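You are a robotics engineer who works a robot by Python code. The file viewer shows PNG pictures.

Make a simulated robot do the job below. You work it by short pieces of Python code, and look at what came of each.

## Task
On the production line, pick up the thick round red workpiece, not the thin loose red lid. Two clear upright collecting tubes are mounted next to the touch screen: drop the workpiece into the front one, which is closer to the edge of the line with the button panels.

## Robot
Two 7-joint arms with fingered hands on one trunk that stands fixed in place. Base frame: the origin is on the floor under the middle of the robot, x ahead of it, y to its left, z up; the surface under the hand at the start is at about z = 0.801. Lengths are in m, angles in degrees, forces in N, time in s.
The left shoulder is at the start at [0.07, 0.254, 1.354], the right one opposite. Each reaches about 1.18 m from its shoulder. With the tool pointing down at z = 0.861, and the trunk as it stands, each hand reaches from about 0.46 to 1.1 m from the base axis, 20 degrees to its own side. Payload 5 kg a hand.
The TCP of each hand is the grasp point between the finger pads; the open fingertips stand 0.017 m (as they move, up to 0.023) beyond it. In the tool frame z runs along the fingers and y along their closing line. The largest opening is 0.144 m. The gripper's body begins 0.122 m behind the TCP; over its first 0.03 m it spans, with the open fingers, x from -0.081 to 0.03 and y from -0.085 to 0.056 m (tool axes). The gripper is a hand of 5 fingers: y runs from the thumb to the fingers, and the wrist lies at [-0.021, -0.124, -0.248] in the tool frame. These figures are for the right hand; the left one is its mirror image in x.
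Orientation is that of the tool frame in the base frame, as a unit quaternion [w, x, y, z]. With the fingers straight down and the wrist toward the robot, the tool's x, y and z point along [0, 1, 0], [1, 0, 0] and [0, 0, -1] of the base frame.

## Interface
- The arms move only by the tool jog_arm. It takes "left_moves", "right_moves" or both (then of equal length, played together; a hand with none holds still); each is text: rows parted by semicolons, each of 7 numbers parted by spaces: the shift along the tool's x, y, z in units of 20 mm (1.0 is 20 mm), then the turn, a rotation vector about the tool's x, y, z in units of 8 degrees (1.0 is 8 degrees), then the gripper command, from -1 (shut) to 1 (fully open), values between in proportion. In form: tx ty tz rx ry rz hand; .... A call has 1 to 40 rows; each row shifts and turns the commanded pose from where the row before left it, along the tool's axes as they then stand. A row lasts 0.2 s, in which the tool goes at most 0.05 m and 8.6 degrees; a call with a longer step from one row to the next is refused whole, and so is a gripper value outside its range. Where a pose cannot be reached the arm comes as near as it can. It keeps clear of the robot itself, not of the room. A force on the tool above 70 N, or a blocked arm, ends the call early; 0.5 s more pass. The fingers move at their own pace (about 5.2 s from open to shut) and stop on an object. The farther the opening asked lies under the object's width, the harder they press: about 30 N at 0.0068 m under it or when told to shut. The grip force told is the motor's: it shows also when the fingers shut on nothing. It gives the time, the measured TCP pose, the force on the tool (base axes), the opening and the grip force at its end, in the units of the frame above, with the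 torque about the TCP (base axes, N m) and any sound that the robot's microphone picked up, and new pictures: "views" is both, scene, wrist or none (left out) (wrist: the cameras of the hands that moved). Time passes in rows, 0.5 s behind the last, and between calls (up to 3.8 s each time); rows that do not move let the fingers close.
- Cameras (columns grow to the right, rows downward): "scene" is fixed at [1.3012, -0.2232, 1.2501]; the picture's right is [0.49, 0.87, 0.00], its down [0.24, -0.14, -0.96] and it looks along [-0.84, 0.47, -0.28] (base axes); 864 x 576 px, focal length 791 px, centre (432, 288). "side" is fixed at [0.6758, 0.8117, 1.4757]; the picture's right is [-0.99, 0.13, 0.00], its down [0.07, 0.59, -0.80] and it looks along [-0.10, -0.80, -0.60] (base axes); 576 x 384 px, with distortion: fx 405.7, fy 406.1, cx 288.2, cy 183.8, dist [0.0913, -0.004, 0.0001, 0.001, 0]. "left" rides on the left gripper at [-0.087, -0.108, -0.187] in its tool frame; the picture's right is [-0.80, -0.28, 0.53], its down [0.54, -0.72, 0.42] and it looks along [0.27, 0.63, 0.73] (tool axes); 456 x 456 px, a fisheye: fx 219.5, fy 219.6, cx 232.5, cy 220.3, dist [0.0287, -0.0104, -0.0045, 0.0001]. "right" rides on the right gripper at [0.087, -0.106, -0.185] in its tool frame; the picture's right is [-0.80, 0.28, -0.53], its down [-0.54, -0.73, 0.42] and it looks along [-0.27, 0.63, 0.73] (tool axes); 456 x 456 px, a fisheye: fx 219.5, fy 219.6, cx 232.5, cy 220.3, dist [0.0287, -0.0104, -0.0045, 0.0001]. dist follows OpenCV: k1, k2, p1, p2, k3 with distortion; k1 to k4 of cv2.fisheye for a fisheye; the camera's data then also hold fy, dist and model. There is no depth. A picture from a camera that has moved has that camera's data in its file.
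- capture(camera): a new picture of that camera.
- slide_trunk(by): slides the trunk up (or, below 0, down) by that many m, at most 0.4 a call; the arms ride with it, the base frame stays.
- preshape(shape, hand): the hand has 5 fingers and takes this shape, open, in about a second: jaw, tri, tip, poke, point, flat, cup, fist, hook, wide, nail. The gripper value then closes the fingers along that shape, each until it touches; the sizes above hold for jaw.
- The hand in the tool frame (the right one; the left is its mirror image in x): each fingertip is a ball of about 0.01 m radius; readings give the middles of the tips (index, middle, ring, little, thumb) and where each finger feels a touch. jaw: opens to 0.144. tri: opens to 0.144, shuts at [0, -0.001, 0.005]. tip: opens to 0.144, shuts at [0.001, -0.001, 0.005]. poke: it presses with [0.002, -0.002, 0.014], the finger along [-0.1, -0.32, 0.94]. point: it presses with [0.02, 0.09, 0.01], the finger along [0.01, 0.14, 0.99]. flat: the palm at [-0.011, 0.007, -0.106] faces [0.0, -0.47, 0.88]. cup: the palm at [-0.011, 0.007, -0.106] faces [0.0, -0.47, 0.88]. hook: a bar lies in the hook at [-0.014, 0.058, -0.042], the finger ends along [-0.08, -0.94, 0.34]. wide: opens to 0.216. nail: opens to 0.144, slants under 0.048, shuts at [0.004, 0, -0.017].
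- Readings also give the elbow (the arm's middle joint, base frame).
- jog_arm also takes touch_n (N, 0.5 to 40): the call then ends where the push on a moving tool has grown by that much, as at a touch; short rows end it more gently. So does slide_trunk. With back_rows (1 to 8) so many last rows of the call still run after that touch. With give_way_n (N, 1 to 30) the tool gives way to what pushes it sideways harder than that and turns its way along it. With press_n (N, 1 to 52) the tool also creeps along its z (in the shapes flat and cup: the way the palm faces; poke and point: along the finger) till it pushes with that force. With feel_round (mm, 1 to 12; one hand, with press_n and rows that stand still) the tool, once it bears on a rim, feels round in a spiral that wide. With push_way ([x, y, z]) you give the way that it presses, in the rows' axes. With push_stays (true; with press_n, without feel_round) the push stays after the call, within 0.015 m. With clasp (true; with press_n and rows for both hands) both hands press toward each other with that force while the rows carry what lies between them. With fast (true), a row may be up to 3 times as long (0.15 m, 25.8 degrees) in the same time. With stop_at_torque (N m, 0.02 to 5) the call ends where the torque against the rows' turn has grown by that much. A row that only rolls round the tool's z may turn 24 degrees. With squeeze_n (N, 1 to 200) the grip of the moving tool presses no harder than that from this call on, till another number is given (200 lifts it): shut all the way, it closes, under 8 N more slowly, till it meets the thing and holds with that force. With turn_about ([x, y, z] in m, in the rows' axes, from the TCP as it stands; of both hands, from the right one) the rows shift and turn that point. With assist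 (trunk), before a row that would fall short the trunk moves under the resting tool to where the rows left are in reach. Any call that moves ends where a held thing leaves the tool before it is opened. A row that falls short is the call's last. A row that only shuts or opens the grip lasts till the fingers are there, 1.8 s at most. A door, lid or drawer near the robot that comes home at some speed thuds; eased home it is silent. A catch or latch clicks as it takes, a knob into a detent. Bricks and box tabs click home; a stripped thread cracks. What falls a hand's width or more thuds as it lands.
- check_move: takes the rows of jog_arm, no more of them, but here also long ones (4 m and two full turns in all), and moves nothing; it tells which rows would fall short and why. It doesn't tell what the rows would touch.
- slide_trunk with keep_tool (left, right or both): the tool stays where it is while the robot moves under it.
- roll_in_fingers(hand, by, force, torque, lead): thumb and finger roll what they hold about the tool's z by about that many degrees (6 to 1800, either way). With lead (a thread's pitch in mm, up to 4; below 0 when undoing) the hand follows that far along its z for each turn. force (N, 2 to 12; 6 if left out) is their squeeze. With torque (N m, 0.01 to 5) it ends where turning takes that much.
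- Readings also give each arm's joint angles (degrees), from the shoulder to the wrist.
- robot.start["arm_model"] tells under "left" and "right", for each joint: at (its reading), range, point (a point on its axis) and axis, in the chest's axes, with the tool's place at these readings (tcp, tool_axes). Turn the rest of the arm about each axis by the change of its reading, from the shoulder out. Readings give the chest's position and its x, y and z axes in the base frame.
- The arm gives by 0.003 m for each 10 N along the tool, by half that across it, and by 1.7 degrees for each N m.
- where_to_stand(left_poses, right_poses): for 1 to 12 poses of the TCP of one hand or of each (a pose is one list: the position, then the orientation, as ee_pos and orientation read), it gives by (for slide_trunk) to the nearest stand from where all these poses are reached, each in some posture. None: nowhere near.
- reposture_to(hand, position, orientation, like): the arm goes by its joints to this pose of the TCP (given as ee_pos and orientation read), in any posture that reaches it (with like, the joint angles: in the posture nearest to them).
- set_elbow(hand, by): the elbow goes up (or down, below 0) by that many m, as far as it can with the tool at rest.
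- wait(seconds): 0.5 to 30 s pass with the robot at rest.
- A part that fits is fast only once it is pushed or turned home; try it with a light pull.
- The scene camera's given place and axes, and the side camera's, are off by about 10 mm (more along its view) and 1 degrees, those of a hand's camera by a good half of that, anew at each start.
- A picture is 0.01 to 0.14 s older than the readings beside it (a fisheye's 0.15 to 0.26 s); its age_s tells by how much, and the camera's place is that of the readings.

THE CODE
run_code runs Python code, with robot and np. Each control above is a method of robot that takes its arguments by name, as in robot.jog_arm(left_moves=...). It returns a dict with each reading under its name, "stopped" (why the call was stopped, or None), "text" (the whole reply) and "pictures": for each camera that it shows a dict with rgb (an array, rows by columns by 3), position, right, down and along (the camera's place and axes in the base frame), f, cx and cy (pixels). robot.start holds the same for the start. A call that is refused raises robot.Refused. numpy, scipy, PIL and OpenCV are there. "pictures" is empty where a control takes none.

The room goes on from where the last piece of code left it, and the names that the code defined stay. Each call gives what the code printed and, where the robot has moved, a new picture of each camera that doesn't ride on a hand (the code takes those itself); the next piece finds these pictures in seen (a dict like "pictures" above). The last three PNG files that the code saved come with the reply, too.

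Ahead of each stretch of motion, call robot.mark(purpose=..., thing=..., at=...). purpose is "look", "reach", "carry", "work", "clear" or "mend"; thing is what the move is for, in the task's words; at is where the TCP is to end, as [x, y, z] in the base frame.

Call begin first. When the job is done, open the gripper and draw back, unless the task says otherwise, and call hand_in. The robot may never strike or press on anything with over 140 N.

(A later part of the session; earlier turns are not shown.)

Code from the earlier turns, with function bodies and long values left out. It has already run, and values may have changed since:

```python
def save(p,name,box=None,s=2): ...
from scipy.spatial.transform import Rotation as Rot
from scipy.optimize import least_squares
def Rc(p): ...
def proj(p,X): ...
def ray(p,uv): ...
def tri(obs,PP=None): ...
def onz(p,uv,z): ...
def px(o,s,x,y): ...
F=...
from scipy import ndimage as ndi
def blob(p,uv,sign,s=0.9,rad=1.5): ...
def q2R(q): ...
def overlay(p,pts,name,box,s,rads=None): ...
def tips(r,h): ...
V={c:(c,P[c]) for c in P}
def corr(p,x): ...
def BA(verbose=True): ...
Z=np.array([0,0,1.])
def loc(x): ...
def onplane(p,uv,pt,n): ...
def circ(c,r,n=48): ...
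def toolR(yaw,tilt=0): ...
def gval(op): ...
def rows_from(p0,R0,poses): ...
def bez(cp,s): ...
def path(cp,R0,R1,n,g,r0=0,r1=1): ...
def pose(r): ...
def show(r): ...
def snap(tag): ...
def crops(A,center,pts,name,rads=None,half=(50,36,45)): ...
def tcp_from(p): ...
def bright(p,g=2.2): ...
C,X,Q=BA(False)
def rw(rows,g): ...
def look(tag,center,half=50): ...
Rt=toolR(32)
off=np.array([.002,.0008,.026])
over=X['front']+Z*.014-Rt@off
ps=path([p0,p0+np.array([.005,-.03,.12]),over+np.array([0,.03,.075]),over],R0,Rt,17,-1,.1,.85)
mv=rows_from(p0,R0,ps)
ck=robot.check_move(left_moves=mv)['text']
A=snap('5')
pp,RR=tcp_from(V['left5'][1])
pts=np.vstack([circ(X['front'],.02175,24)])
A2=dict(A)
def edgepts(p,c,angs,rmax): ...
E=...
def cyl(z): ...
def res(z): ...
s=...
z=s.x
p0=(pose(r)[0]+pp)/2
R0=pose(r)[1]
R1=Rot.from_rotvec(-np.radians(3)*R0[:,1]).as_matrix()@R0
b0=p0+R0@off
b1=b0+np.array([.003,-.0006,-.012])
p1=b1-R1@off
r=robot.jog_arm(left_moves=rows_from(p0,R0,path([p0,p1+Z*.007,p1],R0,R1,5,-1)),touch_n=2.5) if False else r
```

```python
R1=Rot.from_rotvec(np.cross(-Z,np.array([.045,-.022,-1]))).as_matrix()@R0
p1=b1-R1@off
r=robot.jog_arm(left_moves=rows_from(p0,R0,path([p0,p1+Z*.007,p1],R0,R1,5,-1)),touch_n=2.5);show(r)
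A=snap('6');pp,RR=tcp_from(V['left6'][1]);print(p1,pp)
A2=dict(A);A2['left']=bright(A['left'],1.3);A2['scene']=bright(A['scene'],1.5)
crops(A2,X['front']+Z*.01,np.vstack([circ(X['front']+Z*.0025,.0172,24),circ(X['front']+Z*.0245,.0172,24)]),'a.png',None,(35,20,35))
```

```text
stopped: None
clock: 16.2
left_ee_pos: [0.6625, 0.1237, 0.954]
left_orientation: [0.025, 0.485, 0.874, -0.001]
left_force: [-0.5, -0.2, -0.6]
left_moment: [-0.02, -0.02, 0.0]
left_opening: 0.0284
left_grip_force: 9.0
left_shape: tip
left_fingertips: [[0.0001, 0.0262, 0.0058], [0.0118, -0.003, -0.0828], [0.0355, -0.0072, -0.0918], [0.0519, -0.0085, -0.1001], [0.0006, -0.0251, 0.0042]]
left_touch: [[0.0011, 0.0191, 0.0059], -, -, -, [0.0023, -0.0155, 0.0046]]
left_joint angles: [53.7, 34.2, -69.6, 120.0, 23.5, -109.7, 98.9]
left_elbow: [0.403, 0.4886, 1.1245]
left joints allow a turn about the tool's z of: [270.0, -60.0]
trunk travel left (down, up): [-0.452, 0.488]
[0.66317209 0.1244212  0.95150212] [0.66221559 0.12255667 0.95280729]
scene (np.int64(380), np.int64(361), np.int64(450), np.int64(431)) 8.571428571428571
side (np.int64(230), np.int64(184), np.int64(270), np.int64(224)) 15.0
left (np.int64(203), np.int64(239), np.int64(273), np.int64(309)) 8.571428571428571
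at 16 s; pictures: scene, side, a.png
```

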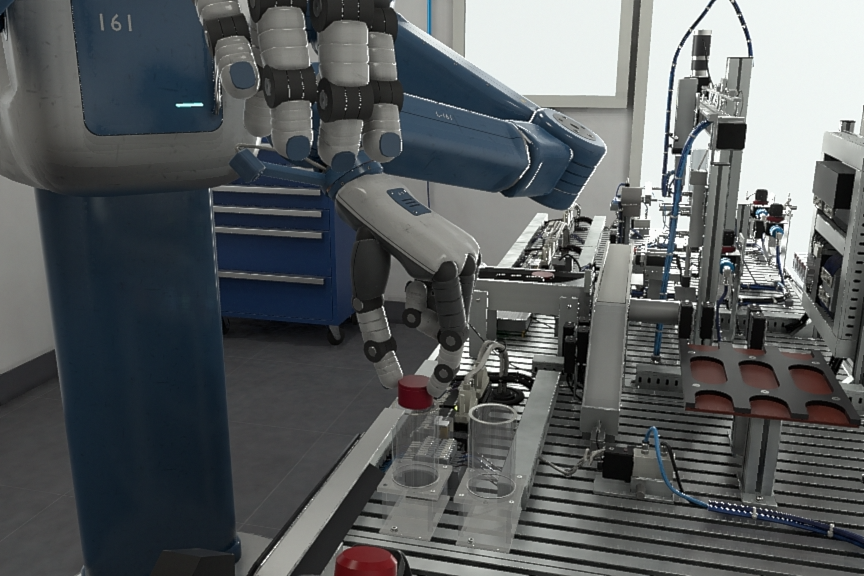

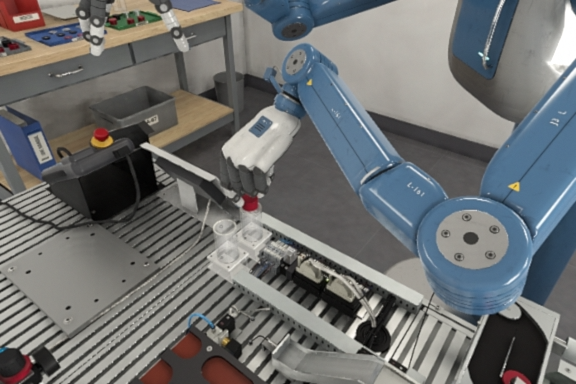

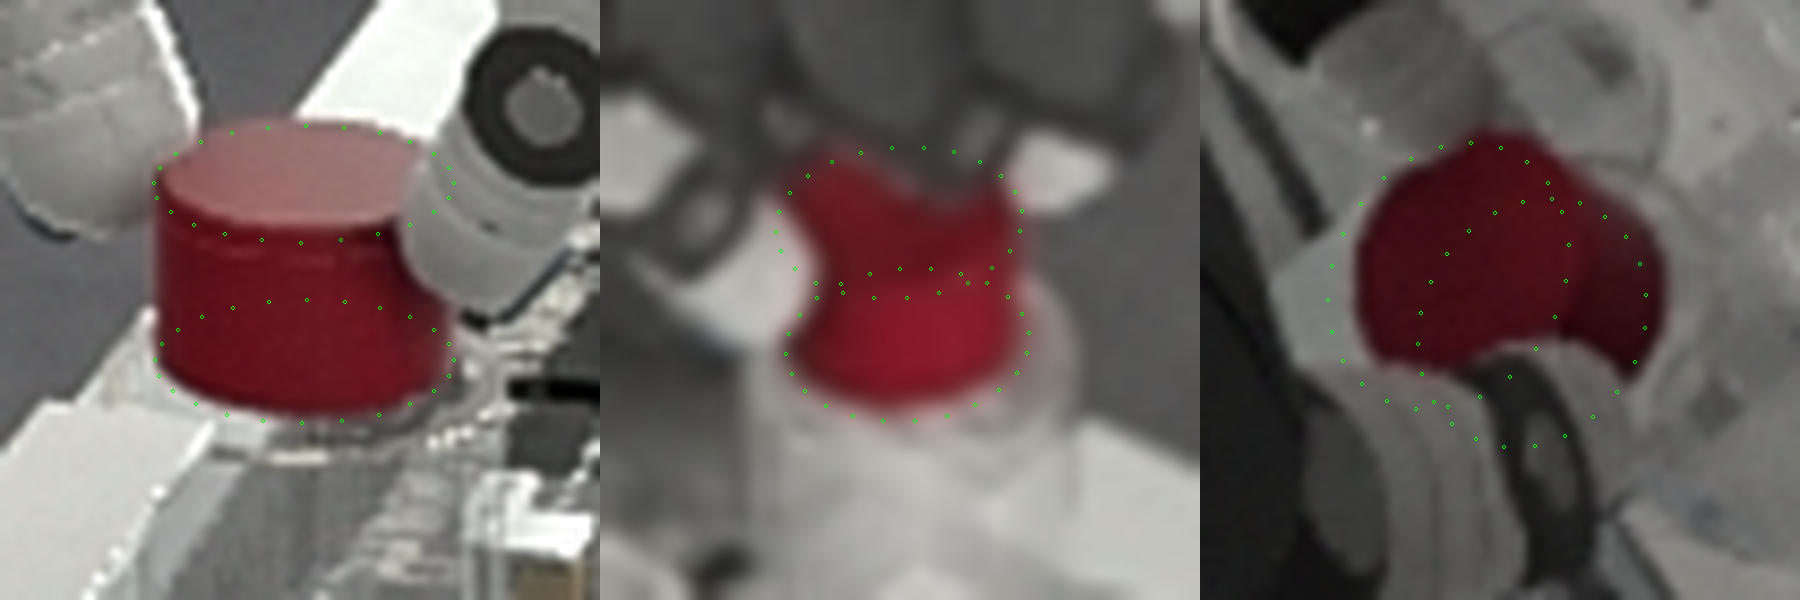

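```python
p0,R0=pose(r);p1=p0+np.array([-.0005,.0003,-.010])
r=robot.jog_arm(left_moves=rows_from(p0,R0,path([p0,p1],R0,R0,5,-1)),touch_n=2.5);show(r)
A=snap('7')
A2=dict(A);A2['left']=bright(A['left'],1.3);A2['scene']=bright(A['scene'],1.5)
crops(A2,X['front']+Z*.005,[X['front']],'a.png',None,(35,20,35))
```

```text
stopped: None
clock: 17.6
left_ee_pos: [0.6612, 0.1239, 0.9434]
left_orientation: [0.028, 0.484, 0.874, 0.0]
left_force: [-0.2, -0.9, -0.4]
left_moment: [-0.02, 0.01, 0.01]
left_opening: 0.0284
left_grip_force: 9.3
left_shape: tip
left_fingertips: [[0.0001, 0.0262, 0.0058], [0.0118, -0.003, -0.0828], [0.0355, -0.0072, -0.0918], [0.0519, -0.0085, -0.1001], [0.0006, -0.0251, 0.0042]]
left_touch: [[0.0005, 0.0189, 0.0067], -, -, -, [0.0019, -0.0157, 0.0049]]
left_joint angles: [53.5, 34.5, -70.9, 119.6, 22.9, -108.5, 99.7]
left_elbow: [0.4024, 0.4919, 1.1196]
left joints allow a turn about the tool's z of: [270.0, -60.0]
trunk travel left (down, up): [-0.452, 0.488]
scene (np.int64(380), np.int64(365), np.int64(450), np.int64(435)) 8.571428571428571
side (np.int64(230), np.int64(185), np.int64(270), np.int64(225)) 15.0
left (np.int64(201), np.int64(237), np.int64(271), np.int64(307)) 8.571428571428571
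at 18 s; pictures: scene, side, a.png
```

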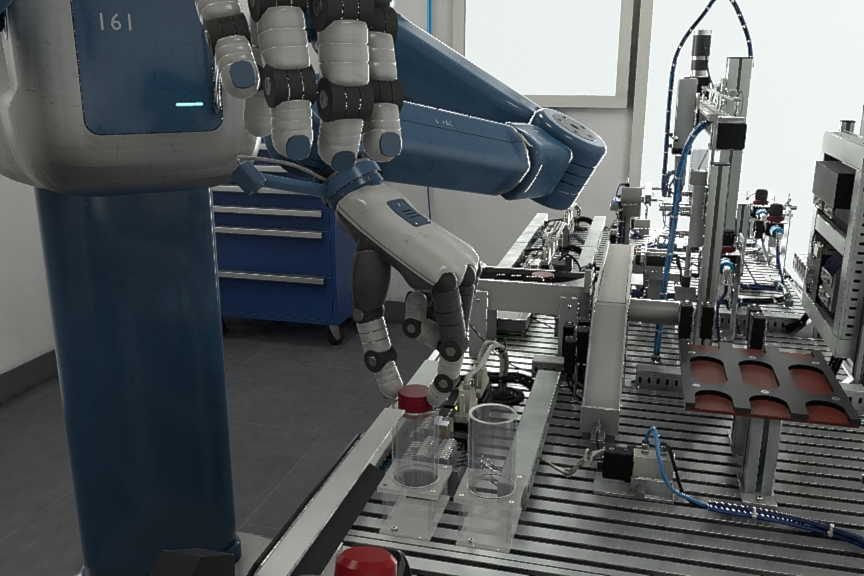

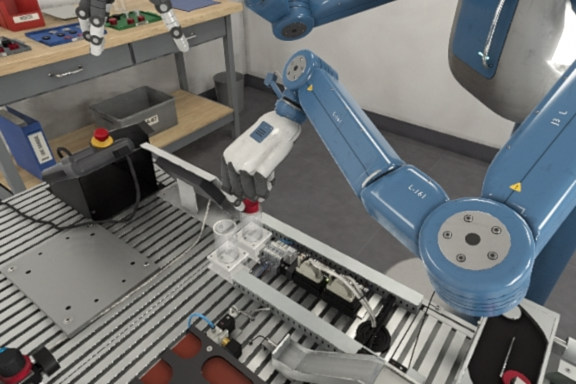

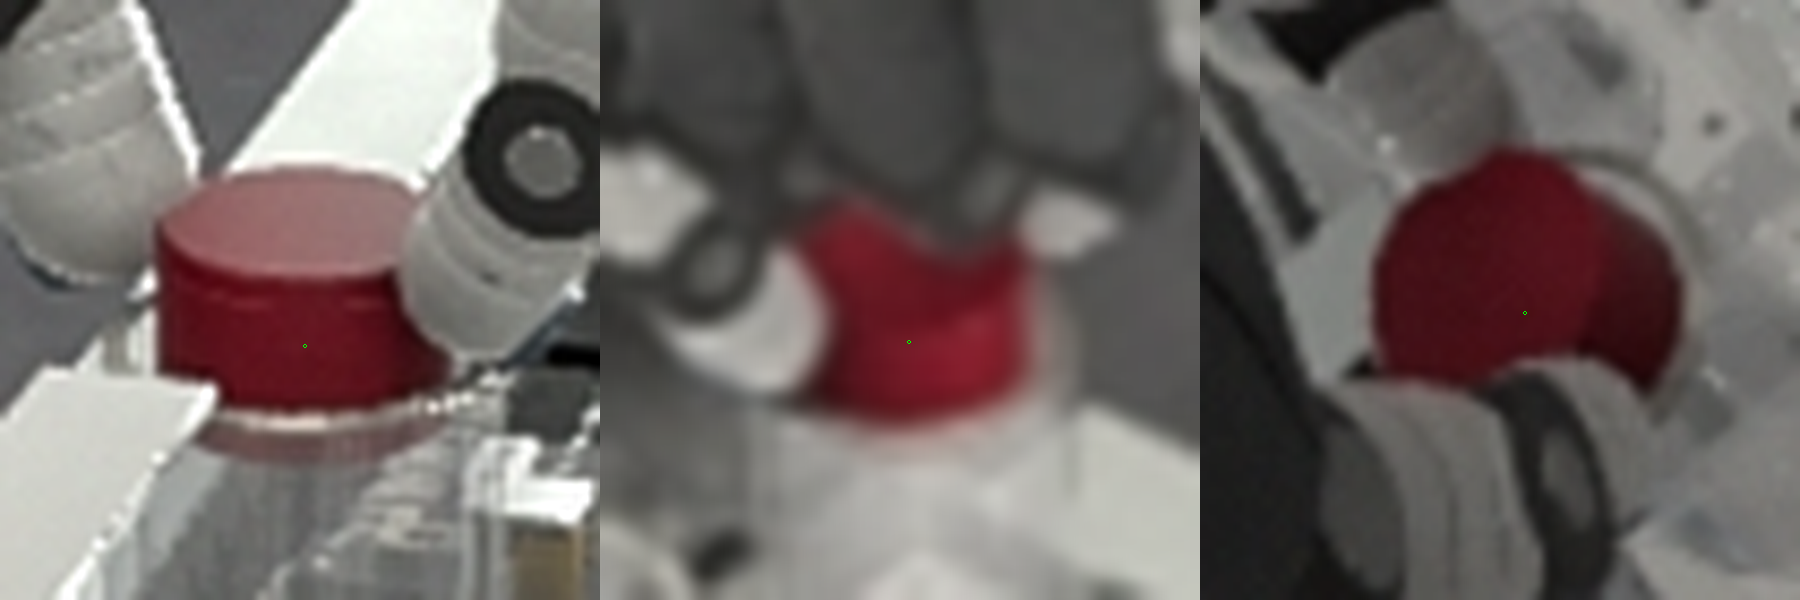

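```python
p0,R0=pose(r);end=p0+np.array([-.04,.06,.12])
robot.mark(purpose='clear',thing='thick round red workpiece in the front collecting tube',at=end.round(4).tolist())
r=robot.jog_arm(left_moves=rw([[0,0,0]],gval(.052)));show(r)
A=snap('8');save(bright(A['scene'],1.4),'a.png',box=(350,360,550,560),s=4.5)
```

```text
stopped: None
clock: 19.2
left_ee_pos: [0.6613, 0.1238, 0.9438]
left_orientation: [0.026, 0.485, 0.874, 0.0]
left_force: [-0.6, 0.6, 0.4]
left_mean force: [0.01, 0.02, -0.26]
left_moment: [-0.01, 0.01, -0.01]
left_opening: 0.0514
left_grip_force: 0.0
left_shape: tip
left_fingertips: [[0.0005, 0.0372, 0.0061], [0.013, -0.0052, -0.0682], [0.0351, -0.0105, -0.0789], [0.0522, -0.0121, -0.0877], [0.0012, -0.0376, 0.0038]]
left_joint angles: [53.5, 34.6, -70.8, 119.7, 23.0, -108.5, 99.7]
left_elbow: [0.4024, 0.4919, 1.1196]
left joints allow a turn about the tool's z of: [270.0, -60.0]
trunk travel left (down, up): [-0.452, 0.488]
heard: thud
at 19 s; pictures: scene, side, a.png
```

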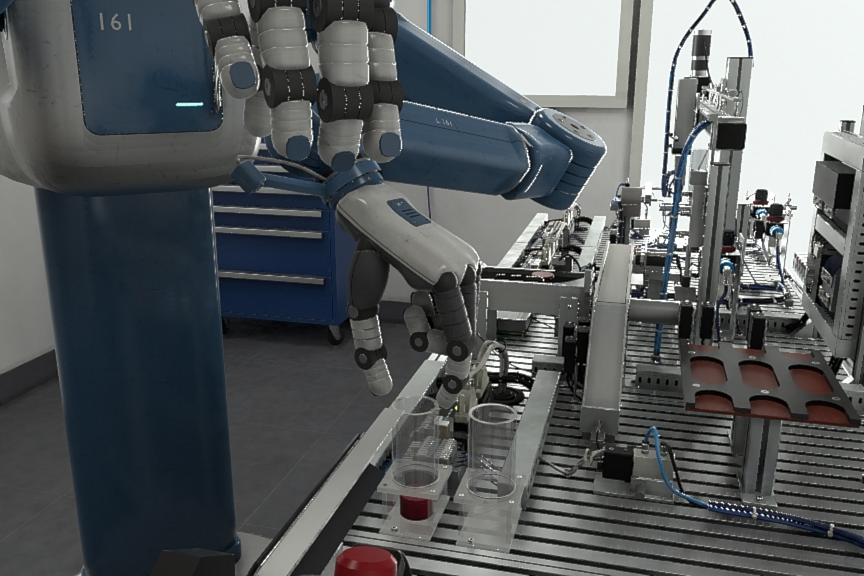

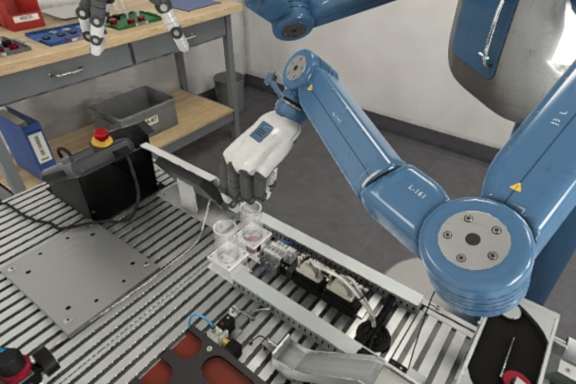

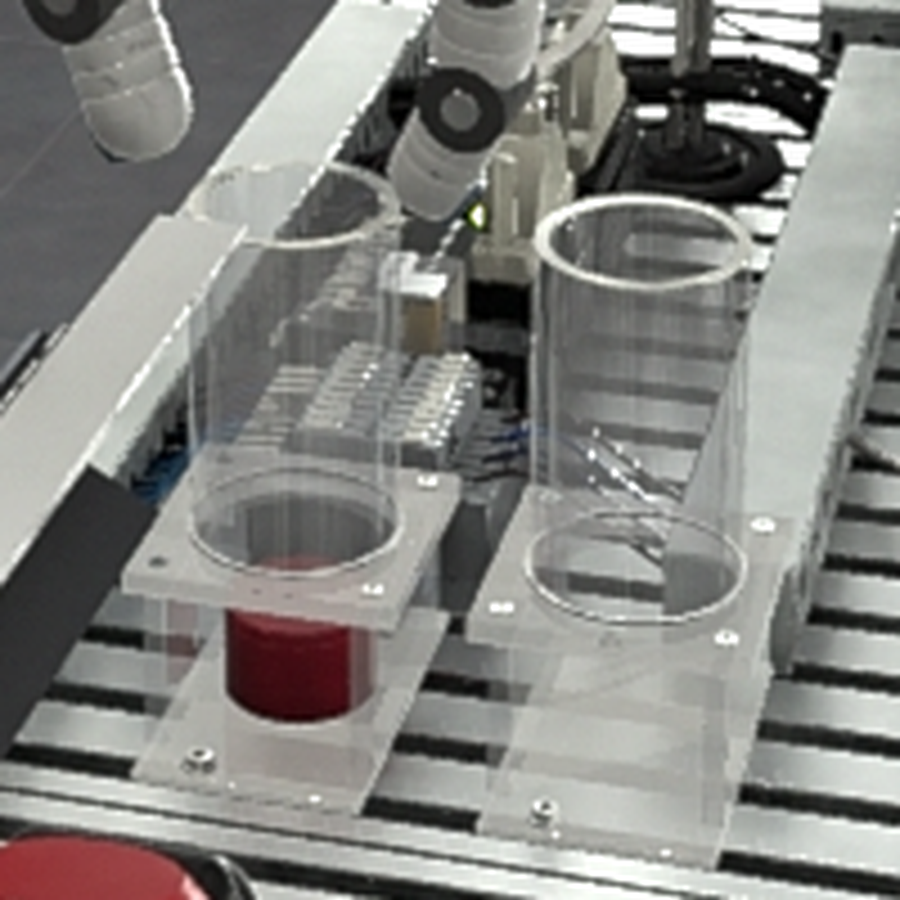

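```python
p0,R0=pose(r)
mv=rows_from(p0,R0,path([p0,p0+Z*.08,end],R0,R0,10,1))
ck=robot.check_move(left_moves=mv)['text'];print(ck)
assert ck.startswith('every row')
r=robot.jog_arm(left_moves=mv);show(r)
A=snap('9');save(bright(A['scene'],1.4),'a.png',box=(350,360,550,560),s=4.5);save(A['left'],'b.png')
```

```text
every row is in reach
left fingertips at the last pose, as now bent (base frame): [[0.654, 0.204, 1.058], [0.607, 0.194, 1.13], [0.591, 0.211, 1.14], [0.58, 0.224, 1.148], [0.59, 0.166, 1.058]]
stopped: None
clock: 21.9
left_ee_pos: [0.621, 0.1833, 1.0632]
left_orientation: [0.027, 0.483, 0.875, -0.002]
left_force: [-0.3, -0.1, 0.1]
left_moment: [0.01, -0.01, 0.03]
left_opening: 0.1383
left_grip_force: 0.0
left_shape: tip
left_fingertips: [[0.0, 0.0806, 0.0033], [0.0128, -0.0062, -0.0674], [0.0351, -0.0105, -0.0789], [0.0522, -0.0121, -0.0877], [0.0004, -0.0825, 0.0028]]
left_joint angles: [71.0, 45.4, -75.7, 131.8, 42.0, -111.0, 106.5]
left_elbow: [0.4045, 0.5612, 1.2476]
left joints allow a turn about the tool's z of: [270.0, -60.0]
trunk travel left (down, up): [-0.452, 0.488]
at 22 s; pictures: scene, side, a.png, b.png
```

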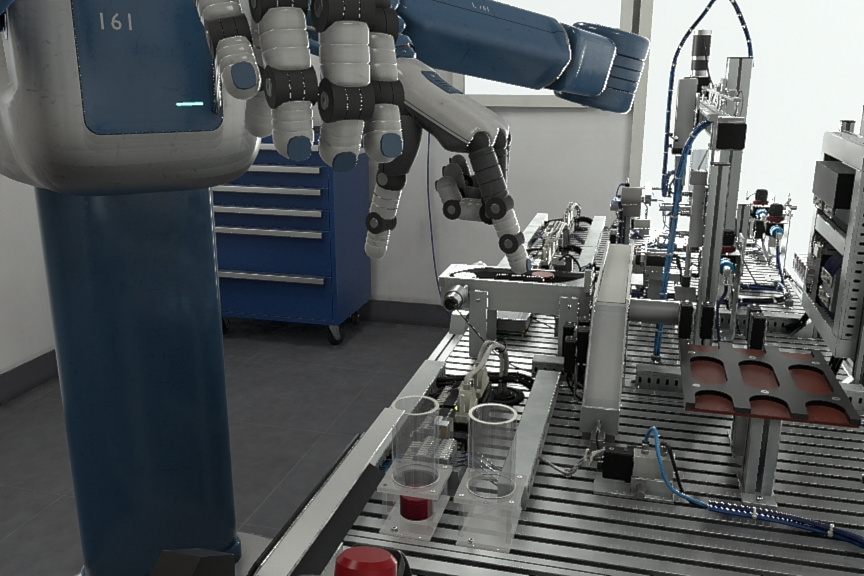

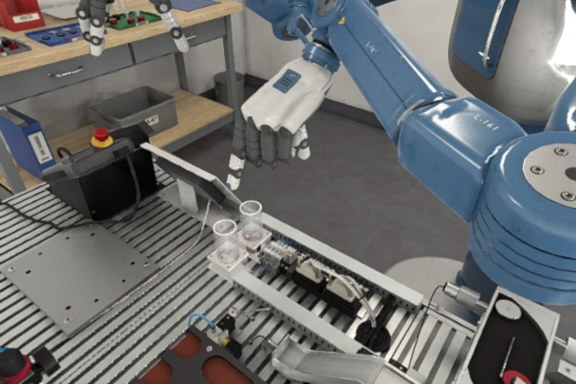

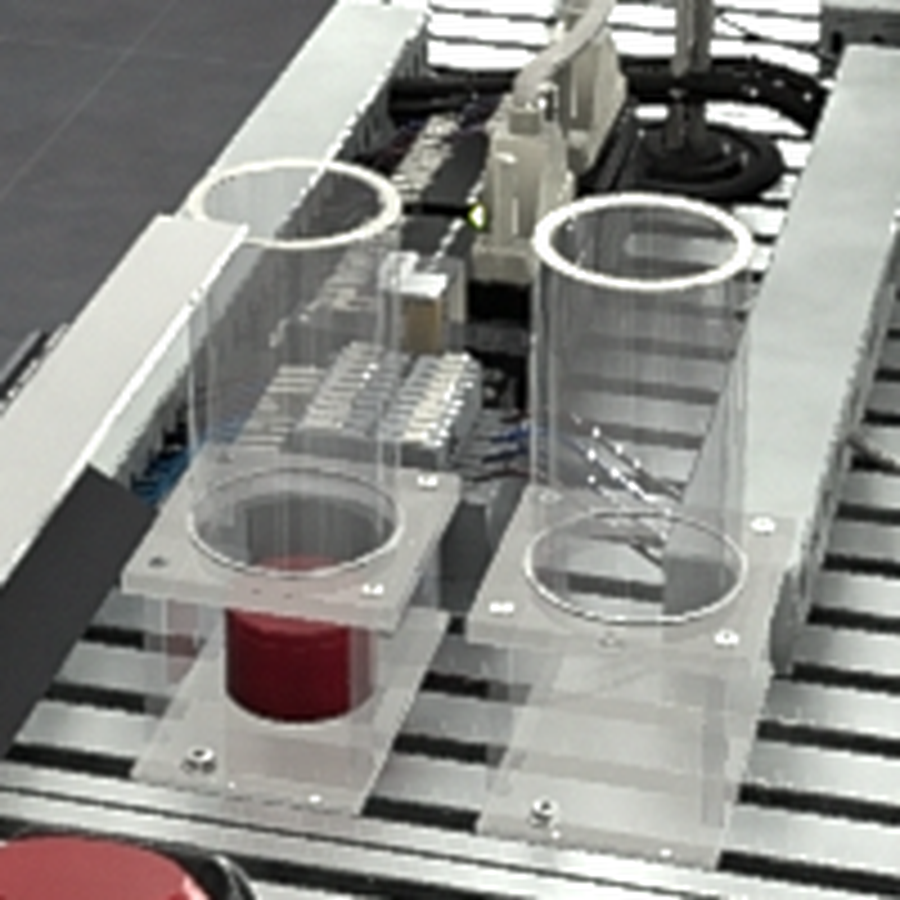

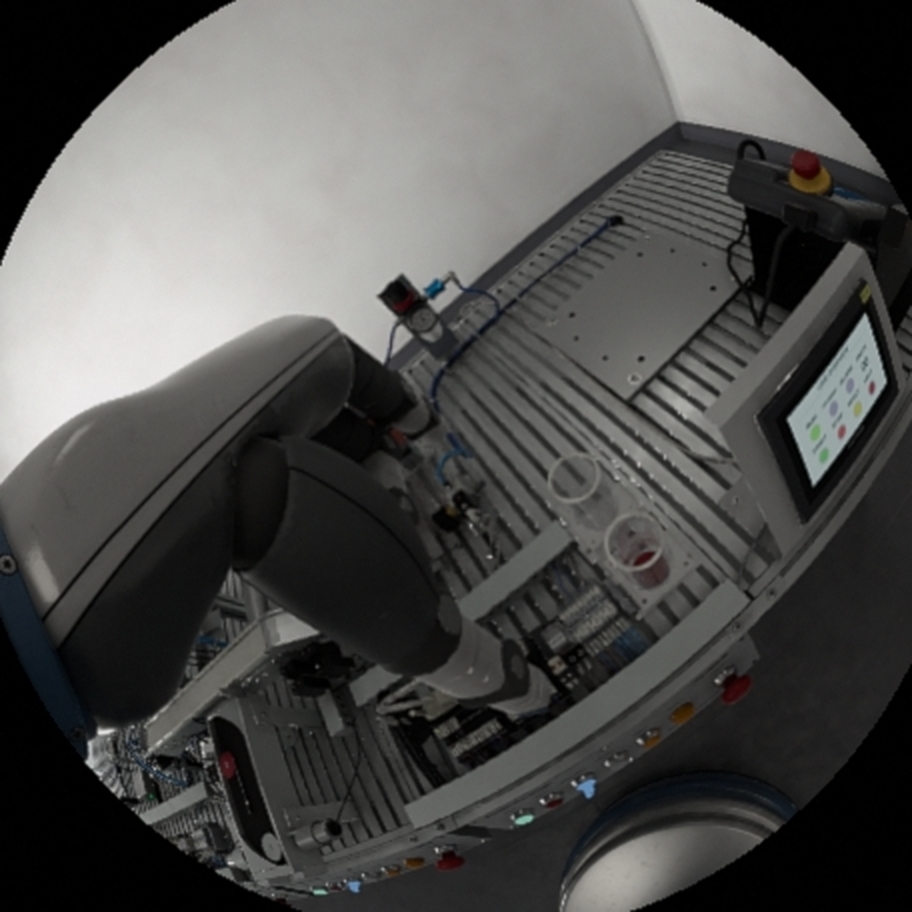

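Request:
hand_in()

```text
Handed in.
```

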